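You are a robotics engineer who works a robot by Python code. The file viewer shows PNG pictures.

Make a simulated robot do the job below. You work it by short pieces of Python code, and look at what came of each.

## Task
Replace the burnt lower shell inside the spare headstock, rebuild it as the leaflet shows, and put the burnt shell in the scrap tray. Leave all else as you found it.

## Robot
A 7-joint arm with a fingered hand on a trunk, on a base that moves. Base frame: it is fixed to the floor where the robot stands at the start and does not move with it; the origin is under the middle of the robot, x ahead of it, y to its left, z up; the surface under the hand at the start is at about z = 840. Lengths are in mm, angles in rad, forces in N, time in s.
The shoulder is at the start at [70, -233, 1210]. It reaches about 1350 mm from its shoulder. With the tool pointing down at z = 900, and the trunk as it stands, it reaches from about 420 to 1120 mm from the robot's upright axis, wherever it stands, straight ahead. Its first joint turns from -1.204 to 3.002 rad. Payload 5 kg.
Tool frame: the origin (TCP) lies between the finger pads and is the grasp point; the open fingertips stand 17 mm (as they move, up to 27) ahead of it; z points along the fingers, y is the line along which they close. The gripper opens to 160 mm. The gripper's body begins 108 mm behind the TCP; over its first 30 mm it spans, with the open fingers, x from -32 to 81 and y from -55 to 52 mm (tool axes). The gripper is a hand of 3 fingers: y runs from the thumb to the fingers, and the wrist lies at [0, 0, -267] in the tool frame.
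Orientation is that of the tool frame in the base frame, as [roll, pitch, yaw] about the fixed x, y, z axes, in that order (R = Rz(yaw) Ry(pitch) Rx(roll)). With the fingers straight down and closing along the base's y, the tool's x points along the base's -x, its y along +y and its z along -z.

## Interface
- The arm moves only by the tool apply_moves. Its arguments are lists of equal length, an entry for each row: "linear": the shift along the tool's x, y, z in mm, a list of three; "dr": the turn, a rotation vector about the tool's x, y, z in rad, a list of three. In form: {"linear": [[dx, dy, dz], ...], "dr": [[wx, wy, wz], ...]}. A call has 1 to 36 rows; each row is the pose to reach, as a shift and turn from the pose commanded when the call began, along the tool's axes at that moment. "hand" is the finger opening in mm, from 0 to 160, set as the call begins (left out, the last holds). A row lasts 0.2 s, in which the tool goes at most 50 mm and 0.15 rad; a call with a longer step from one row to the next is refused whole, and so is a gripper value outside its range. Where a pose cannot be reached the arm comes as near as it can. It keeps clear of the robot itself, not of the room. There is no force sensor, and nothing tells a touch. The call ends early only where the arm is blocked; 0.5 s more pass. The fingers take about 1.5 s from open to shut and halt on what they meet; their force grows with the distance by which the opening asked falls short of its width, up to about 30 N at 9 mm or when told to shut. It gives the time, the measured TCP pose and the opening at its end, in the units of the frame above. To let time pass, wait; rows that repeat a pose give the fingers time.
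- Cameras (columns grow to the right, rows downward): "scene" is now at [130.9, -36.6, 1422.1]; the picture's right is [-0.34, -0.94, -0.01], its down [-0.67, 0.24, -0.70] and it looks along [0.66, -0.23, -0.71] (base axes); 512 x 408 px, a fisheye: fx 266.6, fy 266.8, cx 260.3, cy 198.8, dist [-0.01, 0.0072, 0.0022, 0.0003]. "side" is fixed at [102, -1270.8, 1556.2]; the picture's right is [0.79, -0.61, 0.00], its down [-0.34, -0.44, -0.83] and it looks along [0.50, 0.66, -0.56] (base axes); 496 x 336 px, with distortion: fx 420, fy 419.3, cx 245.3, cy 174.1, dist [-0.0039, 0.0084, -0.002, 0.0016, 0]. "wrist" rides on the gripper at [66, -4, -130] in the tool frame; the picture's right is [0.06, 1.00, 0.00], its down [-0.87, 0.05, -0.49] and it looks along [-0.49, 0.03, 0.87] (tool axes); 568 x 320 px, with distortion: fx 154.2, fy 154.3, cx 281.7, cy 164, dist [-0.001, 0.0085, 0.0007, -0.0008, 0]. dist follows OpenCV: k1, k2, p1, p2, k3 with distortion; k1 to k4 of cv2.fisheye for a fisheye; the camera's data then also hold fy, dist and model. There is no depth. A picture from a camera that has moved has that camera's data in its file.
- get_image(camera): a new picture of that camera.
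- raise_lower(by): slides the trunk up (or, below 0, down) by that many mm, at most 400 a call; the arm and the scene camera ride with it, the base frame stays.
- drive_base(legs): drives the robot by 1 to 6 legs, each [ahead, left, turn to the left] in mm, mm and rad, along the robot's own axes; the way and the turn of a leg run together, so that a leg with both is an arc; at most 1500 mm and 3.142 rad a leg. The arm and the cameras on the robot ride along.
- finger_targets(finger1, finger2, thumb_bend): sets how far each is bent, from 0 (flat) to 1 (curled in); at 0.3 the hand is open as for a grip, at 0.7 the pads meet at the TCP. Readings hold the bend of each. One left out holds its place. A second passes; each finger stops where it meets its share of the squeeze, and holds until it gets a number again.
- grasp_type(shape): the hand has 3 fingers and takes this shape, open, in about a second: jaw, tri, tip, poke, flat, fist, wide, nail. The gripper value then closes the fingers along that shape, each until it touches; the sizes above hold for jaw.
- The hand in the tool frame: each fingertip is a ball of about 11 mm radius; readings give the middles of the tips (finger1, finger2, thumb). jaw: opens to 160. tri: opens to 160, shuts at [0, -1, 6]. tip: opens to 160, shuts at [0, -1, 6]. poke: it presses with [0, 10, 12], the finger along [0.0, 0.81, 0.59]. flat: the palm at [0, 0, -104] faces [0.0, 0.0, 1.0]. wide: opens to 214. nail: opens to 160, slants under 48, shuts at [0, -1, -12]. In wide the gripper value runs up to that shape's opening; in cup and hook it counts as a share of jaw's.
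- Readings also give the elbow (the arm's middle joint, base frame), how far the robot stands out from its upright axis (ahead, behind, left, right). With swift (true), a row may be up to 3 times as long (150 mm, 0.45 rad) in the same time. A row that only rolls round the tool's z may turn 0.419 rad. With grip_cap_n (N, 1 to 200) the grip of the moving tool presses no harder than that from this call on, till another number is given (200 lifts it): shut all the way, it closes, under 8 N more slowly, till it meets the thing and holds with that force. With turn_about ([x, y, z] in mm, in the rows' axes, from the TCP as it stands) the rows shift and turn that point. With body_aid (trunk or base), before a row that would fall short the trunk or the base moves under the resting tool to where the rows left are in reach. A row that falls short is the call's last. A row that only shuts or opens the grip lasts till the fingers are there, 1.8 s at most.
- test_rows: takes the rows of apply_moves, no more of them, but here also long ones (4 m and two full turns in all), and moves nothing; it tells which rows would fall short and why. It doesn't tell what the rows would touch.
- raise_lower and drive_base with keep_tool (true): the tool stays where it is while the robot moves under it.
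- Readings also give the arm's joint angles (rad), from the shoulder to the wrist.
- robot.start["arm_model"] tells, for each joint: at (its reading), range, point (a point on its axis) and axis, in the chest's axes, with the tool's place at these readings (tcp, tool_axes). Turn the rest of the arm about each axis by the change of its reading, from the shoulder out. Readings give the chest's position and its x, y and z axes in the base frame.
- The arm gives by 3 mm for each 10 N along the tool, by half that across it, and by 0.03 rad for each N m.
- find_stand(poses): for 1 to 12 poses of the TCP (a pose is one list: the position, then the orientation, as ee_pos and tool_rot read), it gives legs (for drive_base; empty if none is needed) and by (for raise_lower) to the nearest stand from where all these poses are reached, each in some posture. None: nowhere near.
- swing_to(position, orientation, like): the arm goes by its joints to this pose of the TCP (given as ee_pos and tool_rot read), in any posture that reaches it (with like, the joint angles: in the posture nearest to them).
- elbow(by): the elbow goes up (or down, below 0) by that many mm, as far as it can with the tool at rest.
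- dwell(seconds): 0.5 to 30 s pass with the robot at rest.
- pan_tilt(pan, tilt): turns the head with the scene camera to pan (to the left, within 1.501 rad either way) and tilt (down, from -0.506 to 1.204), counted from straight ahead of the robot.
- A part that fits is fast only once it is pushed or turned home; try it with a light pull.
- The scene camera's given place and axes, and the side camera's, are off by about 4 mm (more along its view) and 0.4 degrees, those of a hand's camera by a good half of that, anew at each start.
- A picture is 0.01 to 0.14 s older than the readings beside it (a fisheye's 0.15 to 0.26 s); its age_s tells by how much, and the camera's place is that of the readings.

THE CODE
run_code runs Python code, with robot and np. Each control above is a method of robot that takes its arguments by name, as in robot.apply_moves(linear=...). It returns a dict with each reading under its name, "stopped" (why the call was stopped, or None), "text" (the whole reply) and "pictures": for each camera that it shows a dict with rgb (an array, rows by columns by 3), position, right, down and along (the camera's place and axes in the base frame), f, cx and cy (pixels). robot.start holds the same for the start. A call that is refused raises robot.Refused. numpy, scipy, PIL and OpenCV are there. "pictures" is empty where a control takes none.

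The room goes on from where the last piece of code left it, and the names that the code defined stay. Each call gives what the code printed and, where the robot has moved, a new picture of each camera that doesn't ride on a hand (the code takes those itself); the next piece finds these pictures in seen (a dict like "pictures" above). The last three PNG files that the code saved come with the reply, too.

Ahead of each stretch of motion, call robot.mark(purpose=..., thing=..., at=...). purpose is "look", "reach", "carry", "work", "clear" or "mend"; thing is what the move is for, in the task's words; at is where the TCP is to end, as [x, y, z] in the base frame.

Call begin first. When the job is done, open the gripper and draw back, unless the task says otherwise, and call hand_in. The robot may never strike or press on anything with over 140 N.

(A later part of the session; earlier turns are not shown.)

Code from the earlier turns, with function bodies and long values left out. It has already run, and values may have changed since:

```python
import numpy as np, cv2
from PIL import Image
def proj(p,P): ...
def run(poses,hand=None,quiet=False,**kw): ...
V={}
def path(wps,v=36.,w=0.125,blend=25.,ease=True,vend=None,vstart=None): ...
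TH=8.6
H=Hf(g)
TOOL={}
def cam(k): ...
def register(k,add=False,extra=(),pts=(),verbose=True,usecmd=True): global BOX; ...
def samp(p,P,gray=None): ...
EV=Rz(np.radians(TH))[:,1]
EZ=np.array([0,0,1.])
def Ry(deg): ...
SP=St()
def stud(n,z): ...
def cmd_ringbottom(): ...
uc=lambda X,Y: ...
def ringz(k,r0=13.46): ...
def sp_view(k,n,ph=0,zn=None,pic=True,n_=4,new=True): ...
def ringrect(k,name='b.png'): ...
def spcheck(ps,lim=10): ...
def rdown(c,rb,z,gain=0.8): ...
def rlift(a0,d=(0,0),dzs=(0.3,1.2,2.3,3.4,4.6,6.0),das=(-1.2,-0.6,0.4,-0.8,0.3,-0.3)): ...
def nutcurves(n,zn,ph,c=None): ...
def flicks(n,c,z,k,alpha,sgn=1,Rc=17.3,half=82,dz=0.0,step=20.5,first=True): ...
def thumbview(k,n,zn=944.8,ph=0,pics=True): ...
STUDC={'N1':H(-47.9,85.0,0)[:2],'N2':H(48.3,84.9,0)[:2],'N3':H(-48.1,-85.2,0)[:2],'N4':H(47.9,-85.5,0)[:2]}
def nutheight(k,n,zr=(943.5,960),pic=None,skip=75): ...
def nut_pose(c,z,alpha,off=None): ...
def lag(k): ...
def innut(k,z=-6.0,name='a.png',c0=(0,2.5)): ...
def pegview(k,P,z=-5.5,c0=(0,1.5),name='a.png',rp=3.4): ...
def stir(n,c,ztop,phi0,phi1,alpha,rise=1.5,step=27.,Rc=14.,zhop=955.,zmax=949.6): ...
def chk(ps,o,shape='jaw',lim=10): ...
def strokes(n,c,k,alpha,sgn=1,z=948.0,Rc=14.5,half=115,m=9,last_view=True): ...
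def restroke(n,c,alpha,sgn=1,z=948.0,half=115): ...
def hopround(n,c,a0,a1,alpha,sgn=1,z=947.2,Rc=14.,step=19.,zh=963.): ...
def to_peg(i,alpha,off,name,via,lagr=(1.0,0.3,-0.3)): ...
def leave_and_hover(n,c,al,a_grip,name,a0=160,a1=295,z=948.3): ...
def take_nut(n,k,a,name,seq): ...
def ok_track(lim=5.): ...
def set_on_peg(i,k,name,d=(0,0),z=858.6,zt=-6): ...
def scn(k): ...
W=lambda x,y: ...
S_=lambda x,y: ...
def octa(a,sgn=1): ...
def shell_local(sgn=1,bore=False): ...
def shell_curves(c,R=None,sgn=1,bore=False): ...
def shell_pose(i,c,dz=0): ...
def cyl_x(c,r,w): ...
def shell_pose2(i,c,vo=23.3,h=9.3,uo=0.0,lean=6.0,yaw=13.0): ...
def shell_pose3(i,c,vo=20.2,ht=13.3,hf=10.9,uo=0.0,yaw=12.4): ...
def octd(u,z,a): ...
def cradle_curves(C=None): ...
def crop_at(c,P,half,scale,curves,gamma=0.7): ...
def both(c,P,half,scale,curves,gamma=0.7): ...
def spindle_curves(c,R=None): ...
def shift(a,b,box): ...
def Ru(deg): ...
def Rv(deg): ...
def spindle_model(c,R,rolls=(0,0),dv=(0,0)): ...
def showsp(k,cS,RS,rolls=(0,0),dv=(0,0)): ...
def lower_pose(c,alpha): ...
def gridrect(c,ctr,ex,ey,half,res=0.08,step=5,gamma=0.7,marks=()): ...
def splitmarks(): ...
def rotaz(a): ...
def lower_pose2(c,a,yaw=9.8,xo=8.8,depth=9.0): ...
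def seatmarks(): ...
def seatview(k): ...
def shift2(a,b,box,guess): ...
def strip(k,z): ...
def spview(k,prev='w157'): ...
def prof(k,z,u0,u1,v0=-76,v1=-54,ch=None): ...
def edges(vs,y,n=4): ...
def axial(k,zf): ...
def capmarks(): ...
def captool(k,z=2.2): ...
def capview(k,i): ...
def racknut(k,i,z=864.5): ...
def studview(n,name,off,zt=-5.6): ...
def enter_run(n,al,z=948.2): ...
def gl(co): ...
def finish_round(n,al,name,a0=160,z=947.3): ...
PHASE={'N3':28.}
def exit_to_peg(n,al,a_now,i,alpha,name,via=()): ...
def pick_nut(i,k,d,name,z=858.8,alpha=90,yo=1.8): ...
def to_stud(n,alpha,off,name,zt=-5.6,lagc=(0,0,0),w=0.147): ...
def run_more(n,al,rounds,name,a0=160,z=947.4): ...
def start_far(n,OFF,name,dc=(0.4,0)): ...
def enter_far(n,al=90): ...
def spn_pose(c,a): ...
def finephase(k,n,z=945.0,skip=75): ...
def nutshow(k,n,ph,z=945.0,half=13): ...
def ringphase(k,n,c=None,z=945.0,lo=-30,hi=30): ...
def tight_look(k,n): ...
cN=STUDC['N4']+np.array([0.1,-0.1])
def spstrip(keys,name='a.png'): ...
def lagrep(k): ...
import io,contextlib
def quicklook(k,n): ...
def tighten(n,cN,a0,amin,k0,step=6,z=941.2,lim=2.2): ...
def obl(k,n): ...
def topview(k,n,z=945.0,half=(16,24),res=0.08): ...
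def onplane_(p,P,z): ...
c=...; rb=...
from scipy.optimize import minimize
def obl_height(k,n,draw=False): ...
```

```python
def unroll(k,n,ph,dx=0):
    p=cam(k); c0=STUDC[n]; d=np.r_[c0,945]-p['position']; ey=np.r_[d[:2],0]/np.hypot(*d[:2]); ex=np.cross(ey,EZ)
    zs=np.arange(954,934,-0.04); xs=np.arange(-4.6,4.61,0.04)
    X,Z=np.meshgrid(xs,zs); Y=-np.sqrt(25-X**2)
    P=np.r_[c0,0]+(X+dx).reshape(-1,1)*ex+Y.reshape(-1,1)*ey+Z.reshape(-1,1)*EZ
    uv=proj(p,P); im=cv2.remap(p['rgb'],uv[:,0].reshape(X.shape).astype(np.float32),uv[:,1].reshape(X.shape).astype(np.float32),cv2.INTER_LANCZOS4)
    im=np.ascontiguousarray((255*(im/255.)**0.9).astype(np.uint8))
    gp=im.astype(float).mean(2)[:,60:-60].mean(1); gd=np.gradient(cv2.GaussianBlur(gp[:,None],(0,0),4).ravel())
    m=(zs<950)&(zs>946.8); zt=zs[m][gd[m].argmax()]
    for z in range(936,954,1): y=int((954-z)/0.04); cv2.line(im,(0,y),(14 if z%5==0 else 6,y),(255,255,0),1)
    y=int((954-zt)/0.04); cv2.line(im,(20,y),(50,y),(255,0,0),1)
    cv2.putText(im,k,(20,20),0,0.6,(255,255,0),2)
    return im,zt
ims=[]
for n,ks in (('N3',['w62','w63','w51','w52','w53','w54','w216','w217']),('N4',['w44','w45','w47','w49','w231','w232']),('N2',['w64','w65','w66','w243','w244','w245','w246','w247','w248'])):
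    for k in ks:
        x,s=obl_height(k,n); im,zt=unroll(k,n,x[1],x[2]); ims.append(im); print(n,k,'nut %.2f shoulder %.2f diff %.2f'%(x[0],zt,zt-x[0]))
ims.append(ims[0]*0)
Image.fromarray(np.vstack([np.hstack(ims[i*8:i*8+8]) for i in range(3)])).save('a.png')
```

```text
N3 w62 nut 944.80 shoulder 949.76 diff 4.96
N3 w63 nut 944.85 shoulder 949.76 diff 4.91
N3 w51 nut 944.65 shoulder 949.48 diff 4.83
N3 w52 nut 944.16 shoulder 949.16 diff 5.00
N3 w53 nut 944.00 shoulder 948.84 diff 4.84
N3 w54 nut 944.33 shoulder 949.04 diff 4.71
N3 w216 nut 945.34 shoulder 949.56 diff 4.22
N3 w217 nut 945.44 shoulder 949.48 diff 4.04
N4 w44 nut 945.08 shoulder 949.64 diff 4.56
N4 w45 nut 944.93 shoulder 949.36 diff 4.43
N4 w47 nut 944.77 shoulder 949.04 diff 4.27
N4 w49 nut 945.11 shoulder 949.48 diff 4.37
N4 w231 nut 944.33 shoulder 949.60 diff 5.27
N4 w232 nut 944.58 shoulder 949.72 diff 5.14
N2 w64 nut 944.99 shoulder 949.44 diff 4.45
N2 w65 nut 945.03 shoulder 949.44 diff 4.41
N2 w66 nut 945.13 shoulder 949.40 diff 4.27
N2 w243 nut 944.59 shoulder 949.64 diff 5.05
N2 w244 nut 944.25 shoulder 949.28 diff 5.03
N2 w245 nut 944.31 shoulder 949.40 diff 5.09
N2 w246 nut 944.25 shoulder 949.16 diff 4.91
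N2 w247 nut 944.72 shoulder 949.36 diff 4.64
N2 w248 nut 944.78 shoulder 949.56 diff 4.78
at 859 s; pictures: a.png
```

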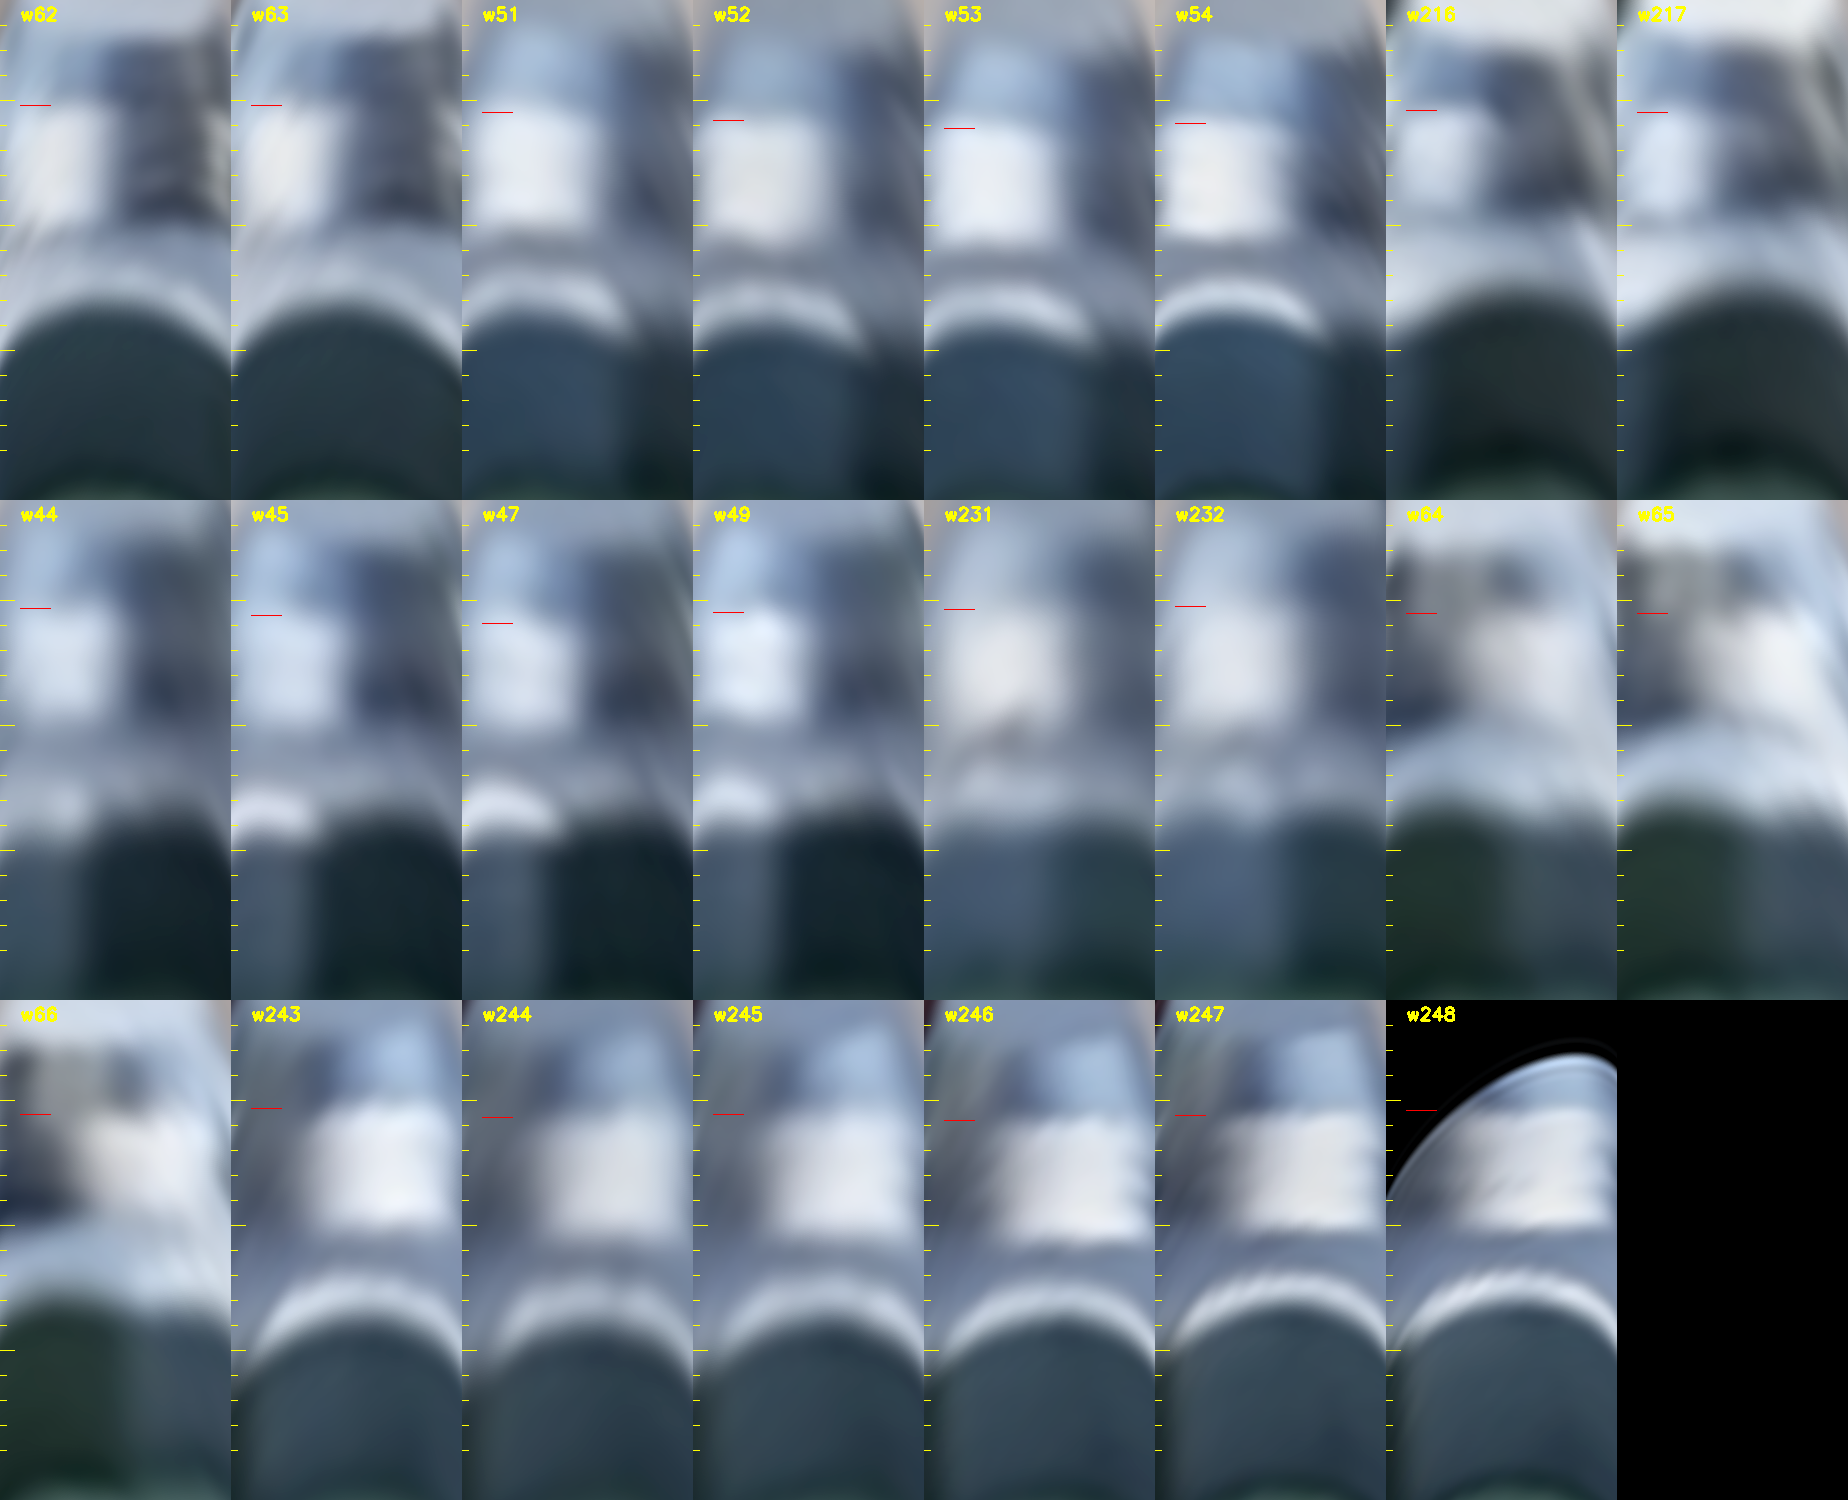

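```python
robot.mark(purpose="carry",thing="spanner",at=list(map(float,spn_pose(stud('N2',953),15)[0])))
r=rlift(-64.3,dzs=(0.4,1.4,2.6,4.0,5.6,7.5),das=(0,0.3,-0.3,0.2,0,0))
c,rb=sp_view('w253','N4'); ringphase('w253','N4',c,lo=-8,hi=10); spstrip(['w243','w252','w253'])
```

```text
t 861.7 stop None pos [ 602.1 -606.7  950.2] psi -55.67 err [-1.49 -1.57 -0.22] rot mrad [2.5 4.8 2.7] open 4.0 tips [[14.9, 13.3, -11.6], [-15.5, 12.3, -10.8], [-0.2, -18.0, -12.5]] q [ 1.42  1.13 -1.76  1.63 -1.25 -0.07  1.46]
w253 ring in tool [88.51 -1.76 -6.37] ring bottom [ 47.41 -87.11 946.95] stud [ 47.97 -85.7  951.3 ] r 4.02 d [0.57 1.42] alpha -64.1 cmd -64.3 lag [-0.51 -1.04 -0.23]
nut phase -65.6 (ring -64.1) offset 0.4 -0.4 score 103
at 862 s; pictures: scene, side, a.png
```

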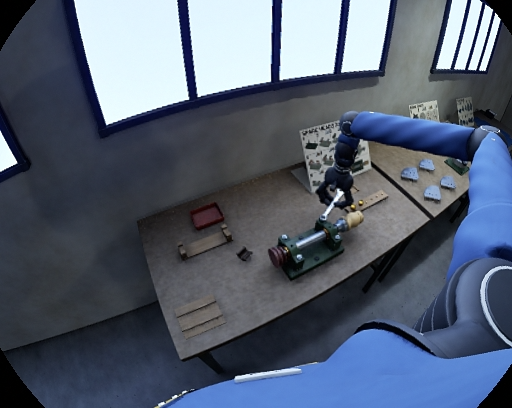

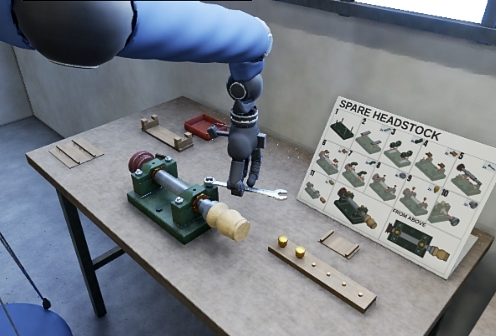

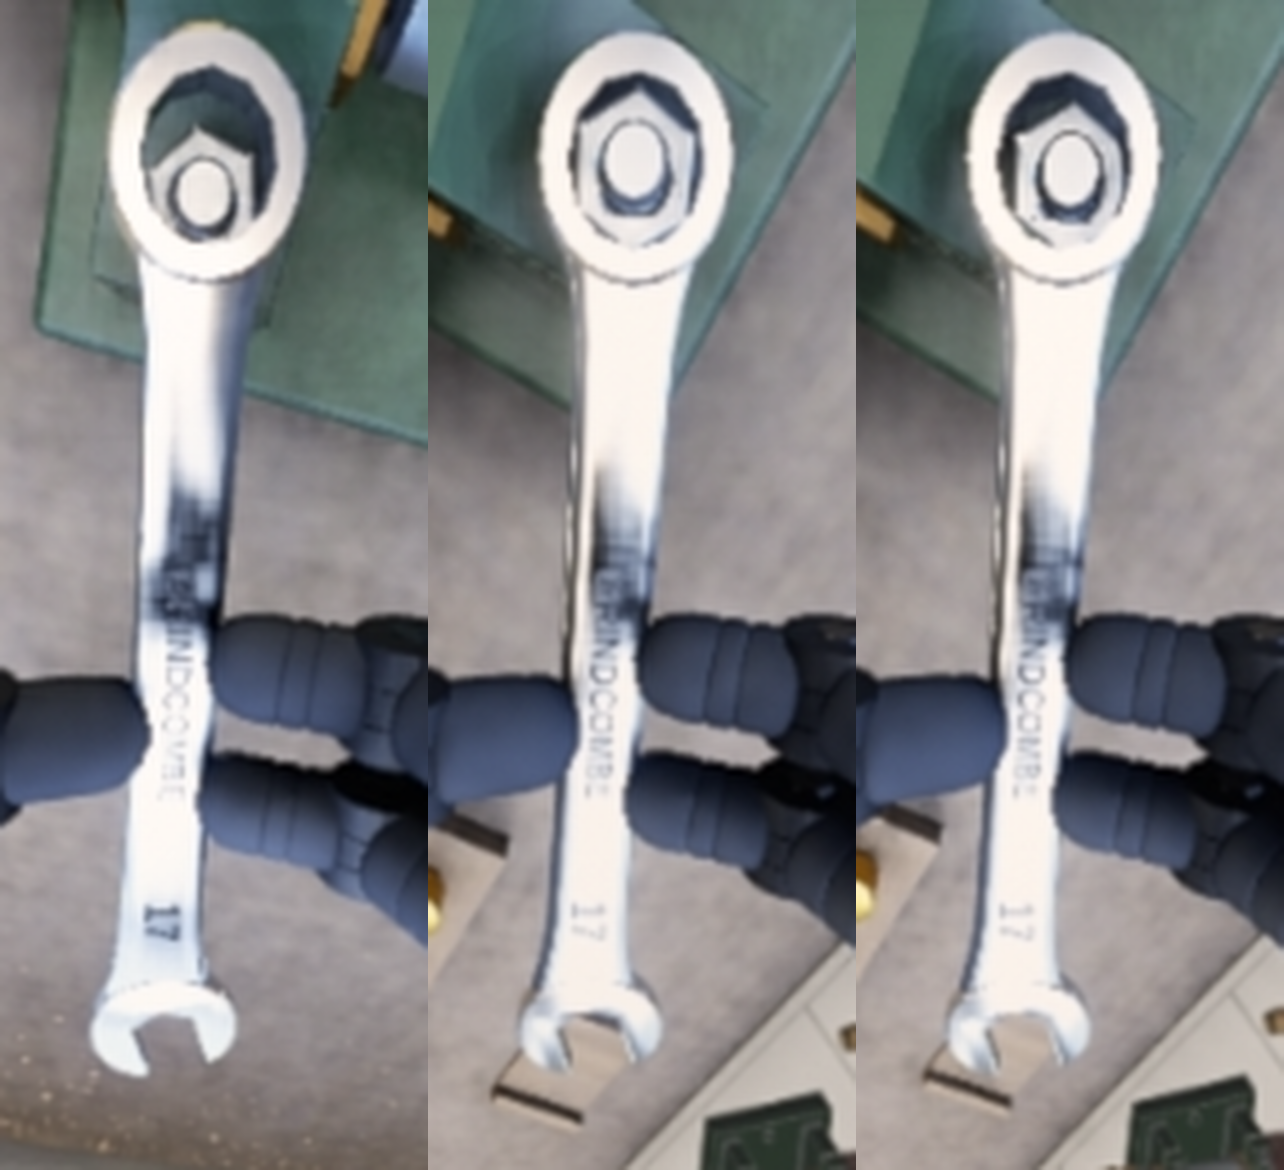

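```python
PHASE['N4']=-65
SP.top=np.array([88.5,-1.8,-6.6]); SP.R=Ry(-1.8)
cb=cmd_ringbottom()
wp=[spn_pose(cb+EZ*20,-62),spn_pose(H(56,0,972),-22),spn_pose(np.r_[STUDC['N2']-0*EV[:2],968],12),spn_pose(np.r_[STUDC['N2'],954.5],16)]
ps=path(wp,v=36,w=0.14,blend=14,vstart=[0.2,0.5],vend=[0.6,0.3,0.14,0.05]); spcheck(ps,8); print(len(ps))
r=run(ps)
c,rb=sp_view('w254','N2'); ringrect('w254'); ringphase('w254','N2',c,lo=-14,hi=14)
def relh(k,n):
    x,s=obl_height(k,n); im,zt=unroll(k,n,x[1],x[2]); print(k,n,'nut %.2f phase %.1f shoulder %.2f diff %.2f'%(x[0],x[1],zt,zt-x[0])); return im
im=relh('w254','N4'); Image.fromarray(np.hstack([topview('w254','N4')[:500],im])).save('c.png')
```

```text
15
t 865.5 stop None pos [ 605.1 -325.8  957.1] psi 24.32 err [-1.88  0.1   0.98] rot mrad [ 2.3  6.1 -2.8] open 4.0 tips [[14.9, 13.3, -11.6], [-15.5, 12.3, -10.8], [-0.2, -18.0, -12.5]] q [ 1.54  0.77 -1.93  1.82 -1.24 -0.09  0.61]
w254 ring in tool [88.58 -1.92 -6.31] ring bottom [ 47.33  85.46 954.28] stud [ 48.47  85.06 951.3 ] r 3.96 d [ 1.14 -0.41] alpha 15.8 cmd 16.0 lag [-0.94  0.29 -0.36]
nut phase 16.8 (ring 15.8) offset 0.4 0.0 score 84
w254 N4 nut 946.75 phase 56.0 shoulder 949.96 diff 3.21
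at 866 s; pictures: scene, side, a.png, b.png, c.png
```

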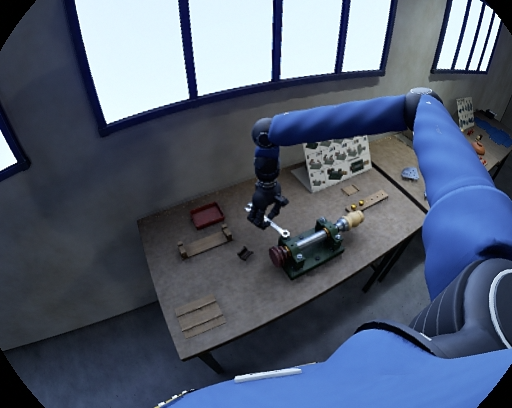

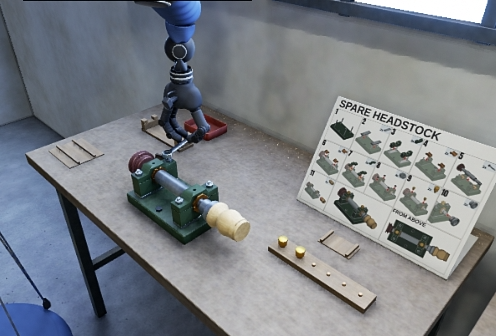

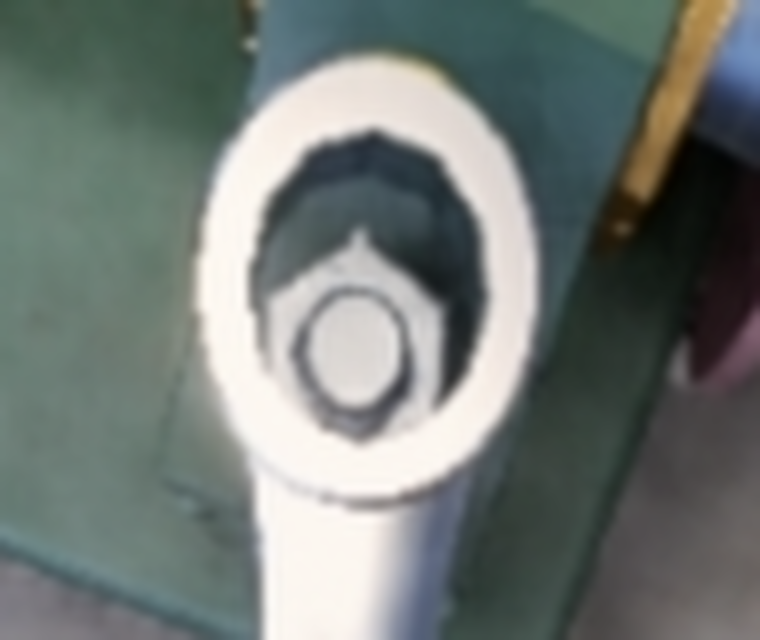

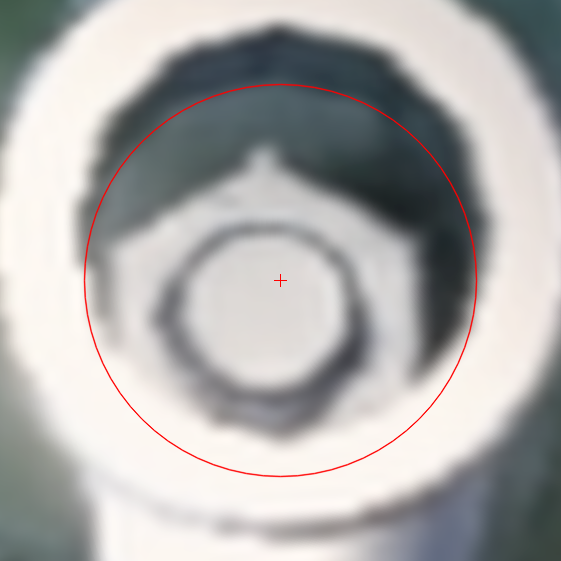

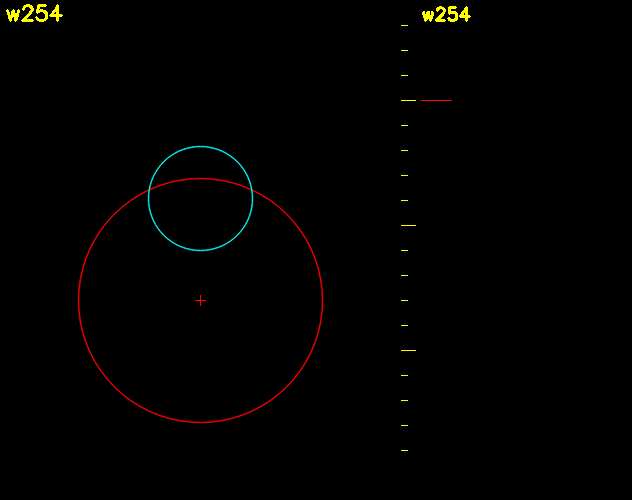

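```python
def rnear(c,rb,a0,a1,z=947.3,gain=0.7):
    cb=cmd_ringbottom(); d=(c[:2]-rb[:2])*gain; dz=z-rb[2]
    return run([spn_pose(np.r_[cb[:2]+d*t,cb[2]+dz*s],a0+(a1-a0)*t) for t,s in ((0.3,0.08),(0.75,0.4),(1,0.8),(1,1))])
r=rnear(c,rb,16,16.6)
c,rb=sp_view('w255','N2'); ringrect('w255'); ringphase('w255','N2',c,lo=-10,hi=10)
```

```text
t 866.8 stop None pos [ 606.8 -324.7  948.3] psi 24.84 err [-0.6   0.53 -0.85] rot mrad [ 0.1 -1.5 -4.1] open 4.0 tips [[14.9, 13.3, -11.6], [-15.5, 12.3, -10.8], [-0.2, -18.0, -12.5]] q [ 1.53  0.77 -1.93  1.81 -1.23 -0.1   0.59]
w255 ring in tool [88.5  -1.93 -6.29] ring bottom [ 48.05  85.38 946.77] stud [ 48.42  85.24 951.3 ] r 3.99 d [ 0.38 -0.14] alpha 16.3 cmd 16.6 lag [-1.07  0.31 -0.38]
nut phase 18.3 (ring 16.3) offset 0.4 0.2 score 87
at 867 s; pictures: scene, side, a.png, b.png
```

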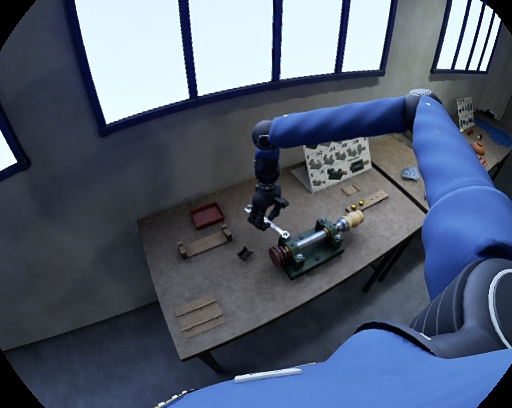

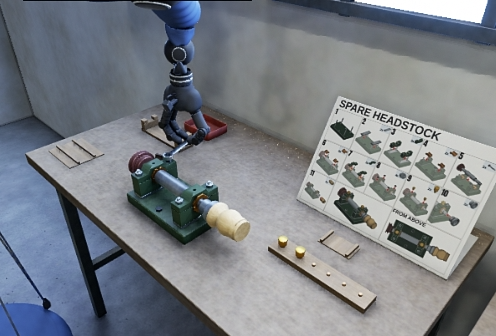

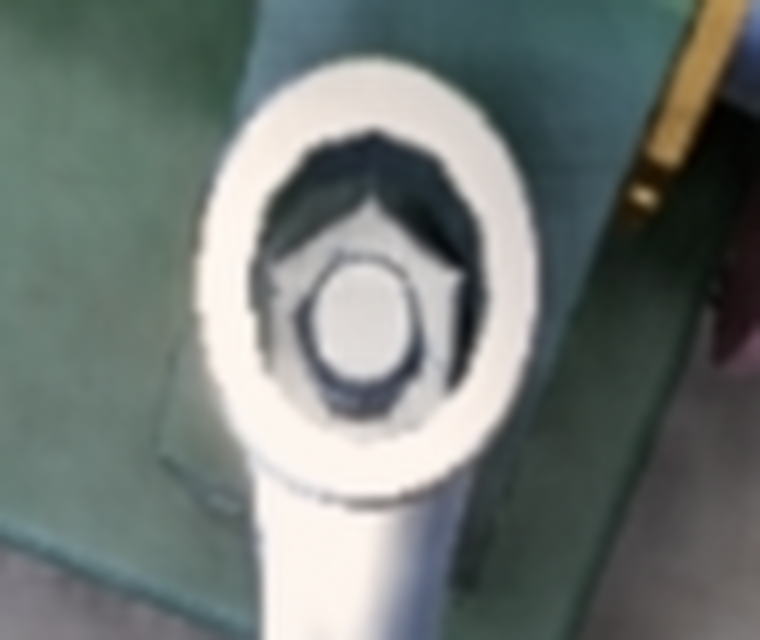

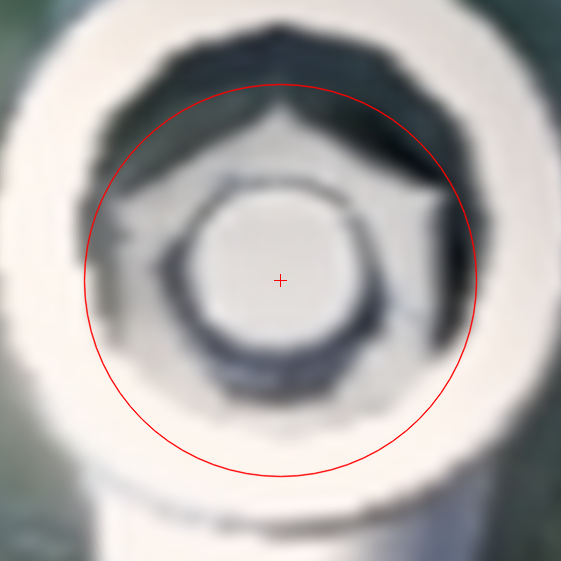

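```python
robot.mark(purpose="work",thing="tighten the nut with the spanner",at=list(map(float,spn_pose(np.r_[STUDC['N2'],941],-10)[0])))
r=rdown(c,rb,941.0,gain=0.5)
c,rb=sp_view('w256','N2'); ringrect('w256')
```

```text
t 868.1 stop None pos [ 606.5 -325.6  943.6] psi 24.96 err [-1.1  -0.33  0.23] rot mrad [ 0.1 -1.5 -2.1] open 4.0 tips [[14.9, 13.3, -11.6], [-15.5, 12.3, -10.8], [-0.2, -18.0, -12.5]] q [ 1.53  0.77 -1.93  1.81 -1.23 -0.11  0.59]
w256 ring in tool [88.42 -1.98 -6.77] ring bottom [ 48.44  85.5  941.3 ] stud [ 48.31  85.12 951.3 ] r 4.02 d [-0.13 -0.38] alpha 16.3 cmd 16.6 lag [-0.97  0.6  -0.58]
at 869 s; pictures: scene, side, a.png, b.png
```

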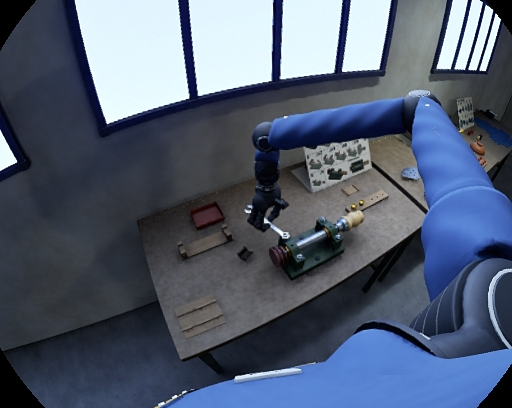

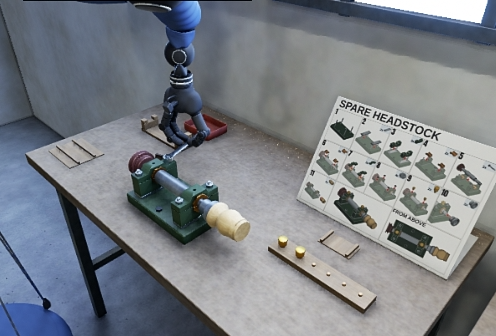

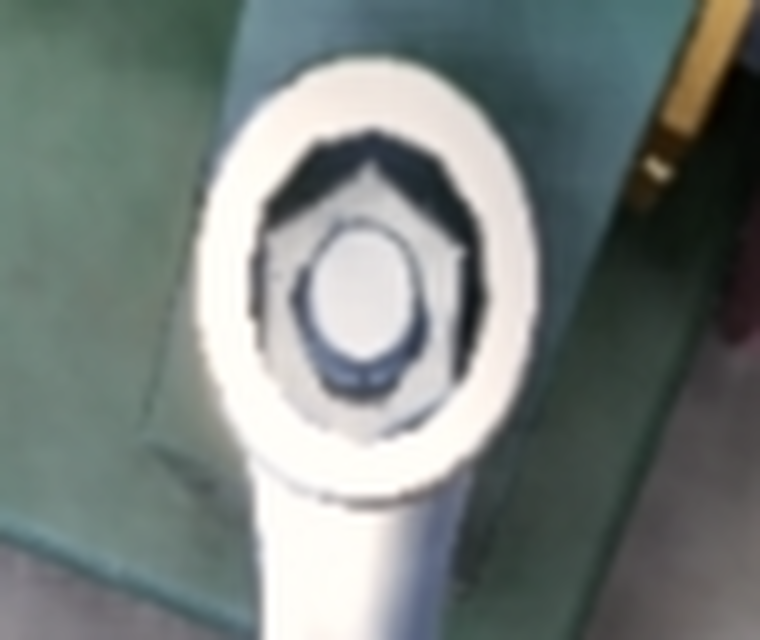

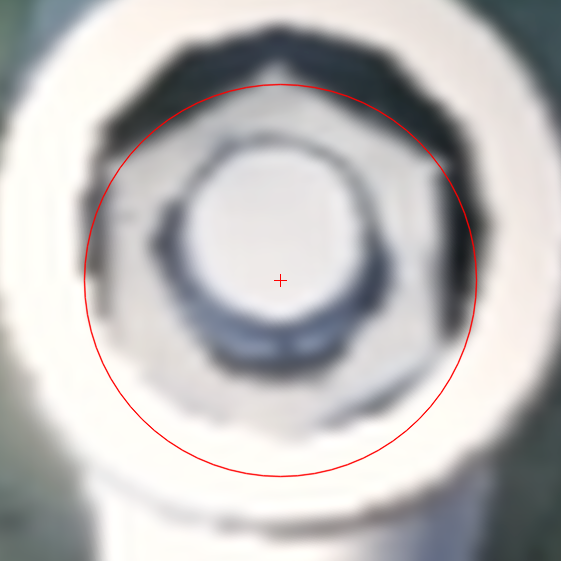

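```python
cN=STUDC['N2']+np.array([0.6,-0.2])
a=tighten('N2',cN,16.6,-19,'w257',step=7,z=940.7)
ims=[]
for k in [k for k in V if k.startswith('w257') and 'side' not in k]:
    uv=obl(k,'N4')[2]
    if uv[0]>8: im=relh(k,'N4'); ims+=[topview(k,'N4')[:500],im]
if ims: Image.fromarray(np.hstack(ims[-6:])).save('c.png')
```

```text
w257_0 cmd 9.6 nut 11.9 d 2.3 lag [ 0.1  0.5 -0.1] meas [-0.2  0.1  0. ] [ 0. -3.  4.] ring [88.5 -1.8 -6.2] rbz 940.2 open 4.0
w257_1 cmd 2.6 nut 5.5 d 2.9 lag [ 0.  -0.   0.6] meas [-0.4 -1.3  0.8] [-3. -5.  1.] ring [88.5 -1.3 -7. ] rbz 940.1 open 4.0
w257_2 cmd -4.4 nut -1.0 d 3.4 lag [0.1 0.1 0.6] meas [ 0.  -0.1 -0.6] [-3.  3.  1.] ring [88.5 -1.6 -6.5] rbz 940.3 open 4.0
w257_3 cmd -11.4 nut -8.0 d 3.4 lag [-0.   0.6  0.5] meas [ 0.2  1.2 -0.1] [-7.  2.  3.] ring [88.5 -2.  -6.3] rbz 940.1 open 3.9
w257_4 cmd -18.4 nut -15.1 d 3.3 lag [-0.2  0.2  0.5] meas [-0.9 -0.2  0.3] [-4.  1.  3.] ring [88.6 -1.8 -5.6] rbz 939.3 open 3.9
w257_2 N4 nut 944.18 phase 3.5 shoulder 949.40 diff 5.22
w257_3 N4 nut 944.04 phase 3.5 shoulder 949.28 diff 5.24
w257_4 N4 nut 943.73 phase 3.6 shoulder 949.08 diff 5.35
at 895 s; pictures: scene, side, a.png, b.png, c.png
```

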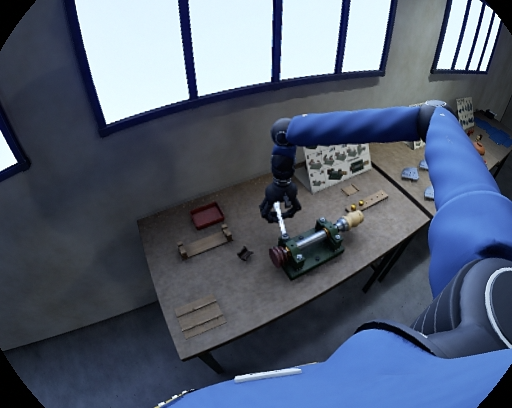

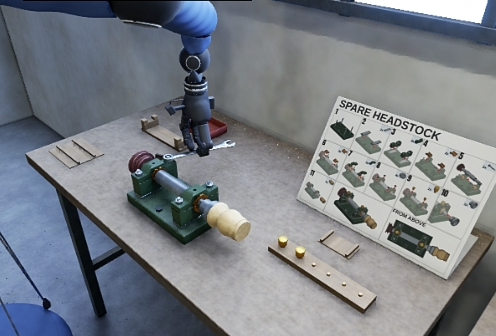

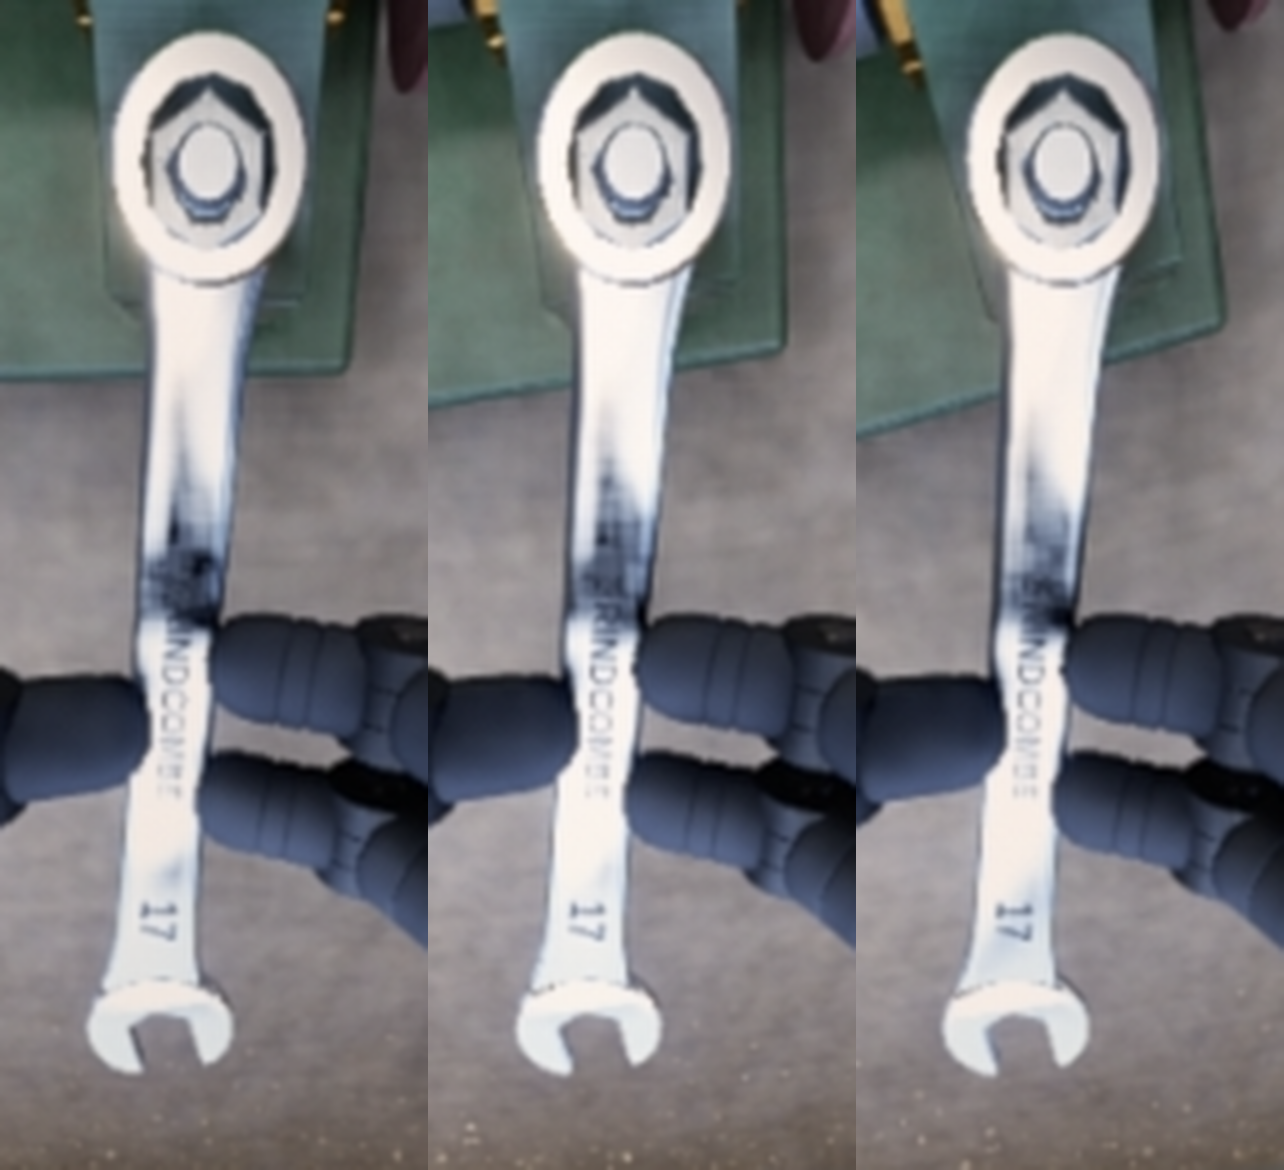

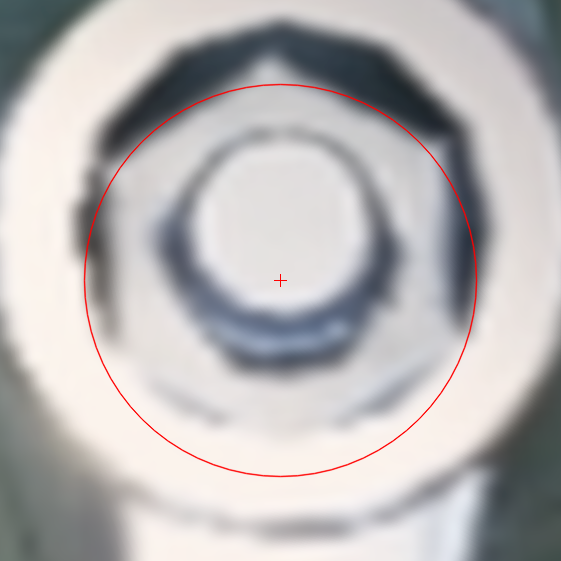

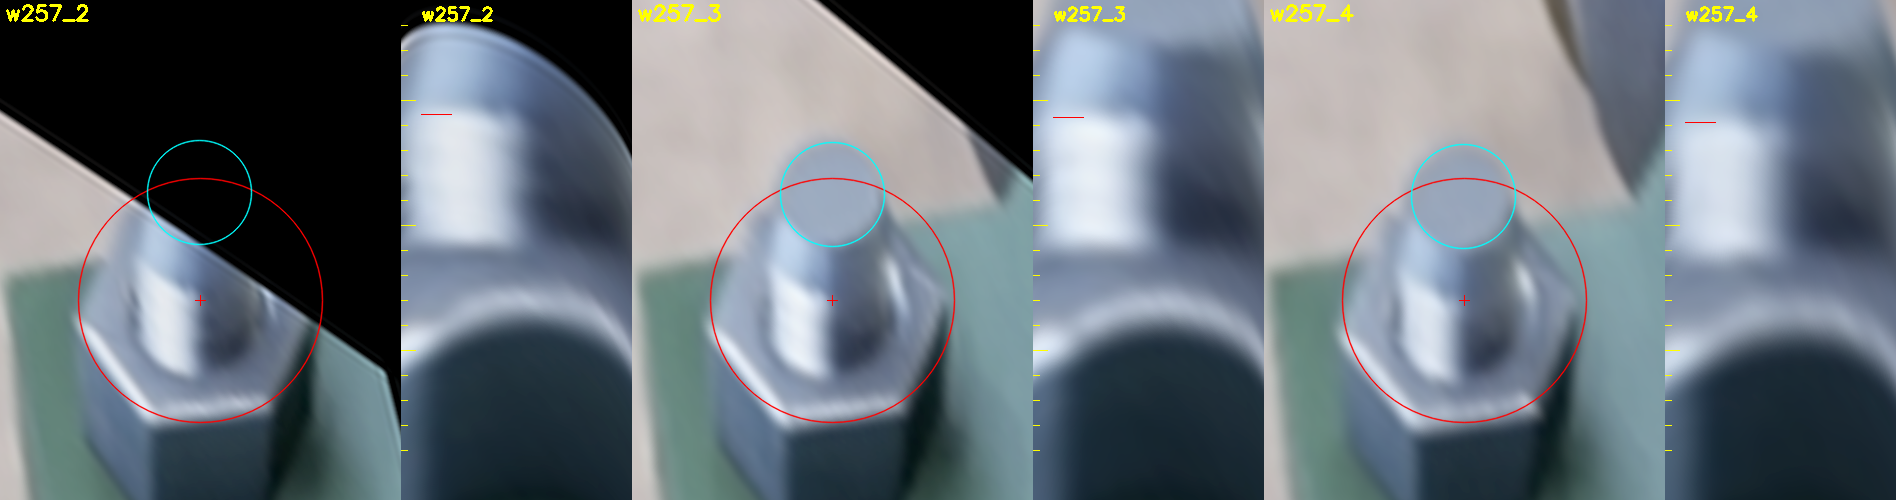

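```python
Image.fromarray(np.vstack([np.hstack([nutshow('w257_3','N4',55,944.2),nutshow('w257_4','N4',55,944.0),nutshow('w253','N4',55,944.3)]),np.hstack([nutshow('w231','N4',11,944.4),nutshow('w232','N4',11,944.5),nutshow('w243','N4',11,944.6)])])).save('a.png')
for k in ['w234','w235','w236','w237b','w238','w229','w230a','w230']:
    print(k,obl(k,'N4'))
```

```text
w234 (np.float64(43.577026587158066), np.float64(193.73197205063857), array([  37.18, -444.07]))
w235 (np.float64(44.00121953146911), np.float64(195.61097260701172), array([  22.96, -468.1 ]))
w236 (np.float64(42.46482414767946), np.float64(190.6700044383175), array([  70.  , -348.72]))
w237b (np.float64(42.059488621866876), np.float64(189.25414175894053), array([  83.34, -321.28]))
w238 (np.float64(78.31465922829281), np.float64(278.3315946460345), array([1116.16, 1692.88]))
w229 (np.float64(83.06935828736066), np.float64(501.1126714193384), array([284.38, 378.1 ]))
w230a (np.float64(84.5607641022044), np.float64(498.41199766434704), array([283.85, 391.43]))
w230 (np.float64(81.71622521597688), np.float64(501.5600689649921), array([284.05, 367.55]))
at 895 s; pictures: a.png
```

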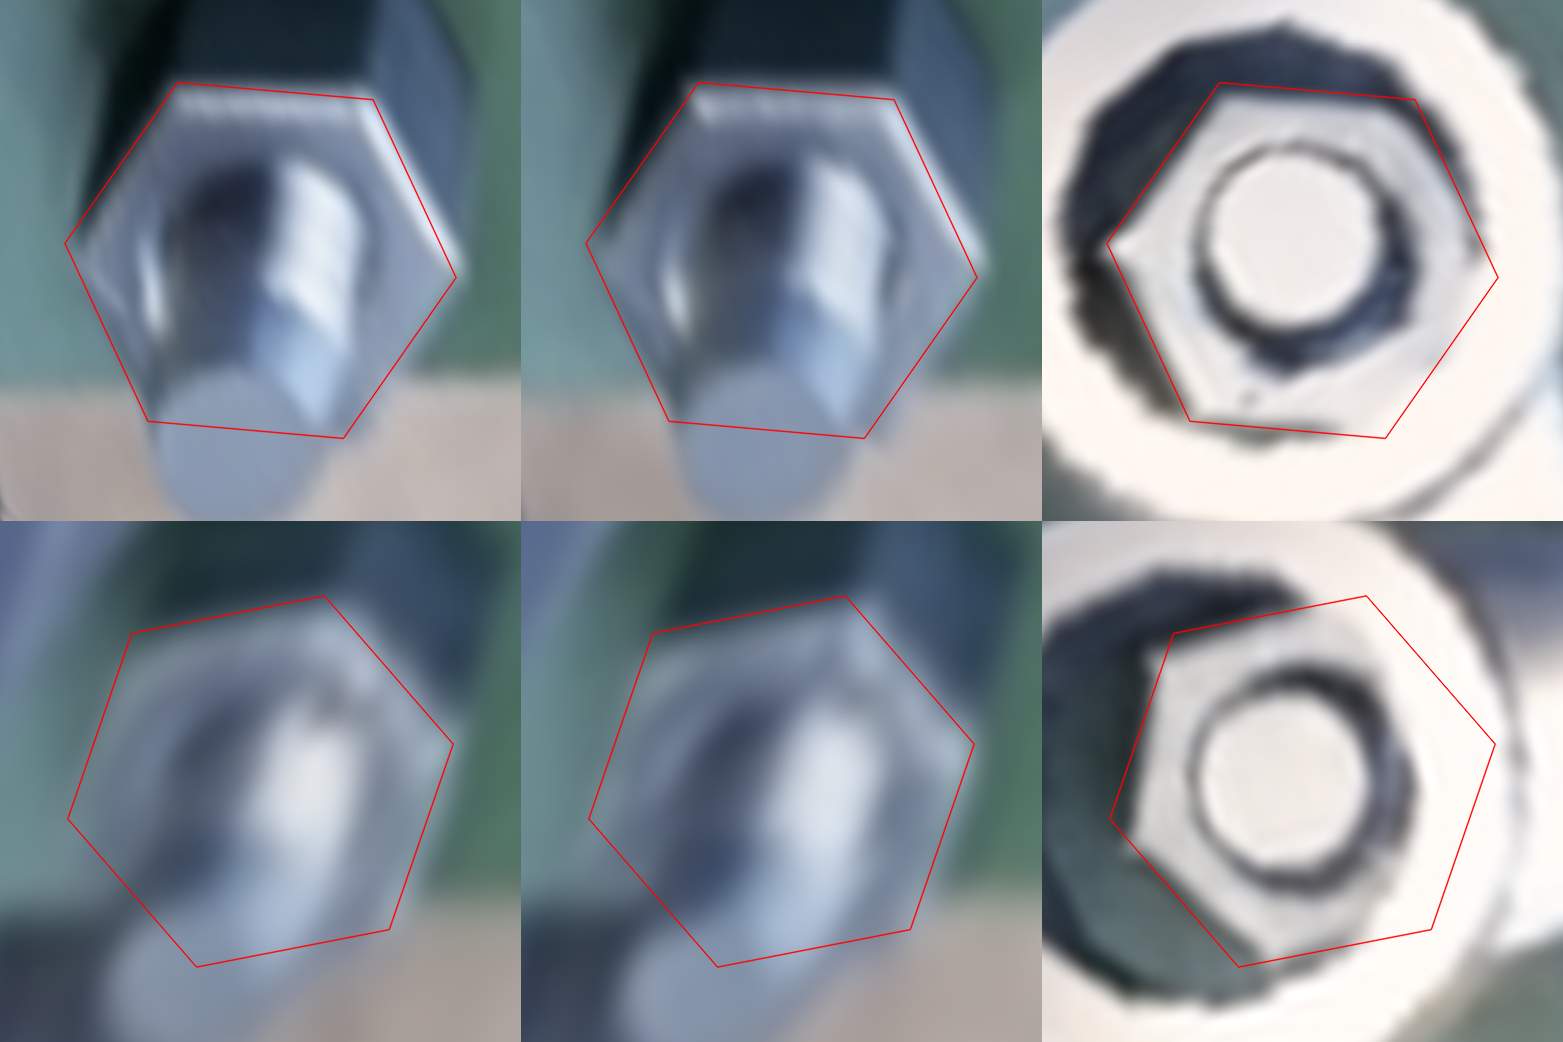

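```python
def obl_height(k,n,ph0=None):
    if k not in TOOL: register(k,verbose=False)
    p=cam(k); gray=p['rgb'].astype(np.float32).mean(2)
    c0=STUDC[n]; d=np.r_[c0,945]-p['position']; ey=np.r_[d[:2],0]/np.hypot(*d[:2]); ex=np.cross(ey,EZ)
    def edges_(ph):
        a=np.radians(TH+ph+30+60*np.arange(6)); N=np.c_[np.cos(a),np.sin(a),0*a]; w=-(N@ey); return N,w
    if ph0 is None: ph0=PHASE[n]
    N0,w0=edges_(ph0); idx=np.where(w0>0.45)[0]; zs=np.arange(943,947.01,0.04); out=[]
    N,w=edges_(ph0)
    for i in idx:
        nn=N[i]; tt=np.array([-nn[1],nn[0],0]); l=np.linspace(-2.5,2.5,9)[:,None]
        zz=np.arange(941.5,948.51,0.04)
        prof_=np.array([samp(p,np.r_[c0,0]+nn*8.5+l*tt+EZ*z,gray).mean() for z in zz])
        gd=np.gradient(cv2.GaussianBlur(prof_[:,None],(0,0),4).ravel()); m=(zz>942.8)&(zz<947)
        out.append((zz[m][gd[m].argmax()],w[i],nn@ex))
    o=np.array(out)
    if len(o)>1 and np.ptp(o[:,2]/o[:,1])>0.5:
        A=np.c_[np.ones(len(o)),o[:,2]/o[:,1]]; x=np.linalg.lstsq(A*o[:,1:2]**2,o[:,0]*o[:,1]**2,rcond=None)[0]; return x[0],o
    return o[0,0],o
def relh(k,n,ph0=None):
    z,o=obl_height(k,n,ph0); im,zt=unroll(k,n,0,0); print(k,n,'nut %.2f shoulder %.2f diff %.2f'%(z,zt,zt-z),o[:,:2].round(2).tolist()); return im
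for n,ph,ks in (('N3',4,['w62','w63','w51','w52','w53','w54']),('N3',30,['w216','w217']),('N4',12,['w44','w45','w47','w49']),('N4',20,['w231','w232']),('N4',56,['w257_2','w257_3','w257_4']),('N2',57,['w64','w65','w66']),('N2',17,['w243','w244','w245','w246','w247','w248'])):
    for k in ks: relh(k,n,ph)
    print()
```

```text
w62 N3 nut 944.83 shoulder 949.72 diff 4.89 [[944.82, 1.0], [944.98, 0.56]]
w63 N3 nut 944.90 shoulder 949.76 diff 4.86 [[944.9, 1.0], [944.94, 0.55]]
w51 N3 nut 944.65 shoulder 949.44 diff 4.79 [[944.5, 0.94], [944.98, 0.77]]
w52 N3 nut 944.17 shoulder 949.12 diff 4.95 [[944.02, 0.94], [944.5, 0.77]]
w53 N3 nut 943.96 shoulder 948.80 diff 4.84 [[943.9, 0.94], [944.1, 0.77]]
w54 N3 nut 944.30 shoulder 949.00 diff 4.70 [[944.18, 0.94], [944.58, 0.76]]

w216 N3 nut 945.27 shoulder 949.48 diff 4.21 [[945.02, 0.62], [945.3, 0.99]]
w217 N3 nut 945.37 shoulder 949.40 diff 4.03 [[945.26, 0.62], [945.38, 0.99]]

w44 N4 nut 945.10 shoulder 949.64 diff 4.54 [[944.42, 0.76], [945.38, 0.94]]
w45 N4 nut 944.99 shoulder 949.28 diff 4.29 [[944.62, 0.76], [945.14, 0.94]]
w47 N4 nut 944.82 shoulder 948.96 diff 4.14 [[944.54, 0.77], [944.94, 0.94]]
w49 N4 nut 945.13 shoulder 949.36 diff 4.23 [[944.66, 0.77], [945.34, 0.94]]

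w231 N4 nut 944.15 shoulder 949.68 diff 5.53 [[943.94, 0.93], [944.58, 0.78]]
w232 N4 nut 944.26 shoulder 949.76 diff 5.50 [[944.02, 0.93], [944.78, 0.78]]

w257_2 N4 nut 944.24 shoulder 949.28 diff 5.04 [[944.26, 1.0], [943.86, 0.57]]
w257_3 N4 nut 944.07 shoulder 949.20 diff 5.13 [[944.1, 1.0], [943.66, 0.57]]
w257_4 N4 nut 943.75 shoulder 948.96 diff 5.21 [[943.78, 1.0], [943.22, 0.57]]

w64 N2 nut 944.99 shoulder 949.44 diff 4.45 [[945.3, 0.89], [944.58, 0.84]]
w65 N2 nut 945.03 shoulder 949.40 diff 4.37 [[945.22, 0.9], [944.78, 0.83]]
w66 N2 nut 945.04 shoulder 949.40 diff 4.36 [[945.14, 0.9], [944.9, 0.83]]

w243 N2 nut 944.61 shoulder 949.64 diff 5.03 [[944.5, 0.63], [944.62, 0.99]]
w244 N2 nut 944.25 shoulder 949.28 diff 5.03 [[944.18, 0.63], [944.26, 0.99]]
w245 N2 nut 944.31 shoulder 949.40 diff 5.09 [[943.78, 0.63], [944.38, 0.99]]
w246 N2 nut 944.25 shoulder 949.20 diff 4.95 [[943.9, 0.63], [944.3, 0.99]]
w247 N2 nut 944.72 shoulder 949.36 diff 4.64 [[944.86, 0.63], [944.7, 0.99]]
w248 N2 nut 944.75 shoulder 949.48 diff 4.73 [[944.86, 0.63], [944.74, 0.99]]
at 895 s; pictures: none, as the robot has not moved
```

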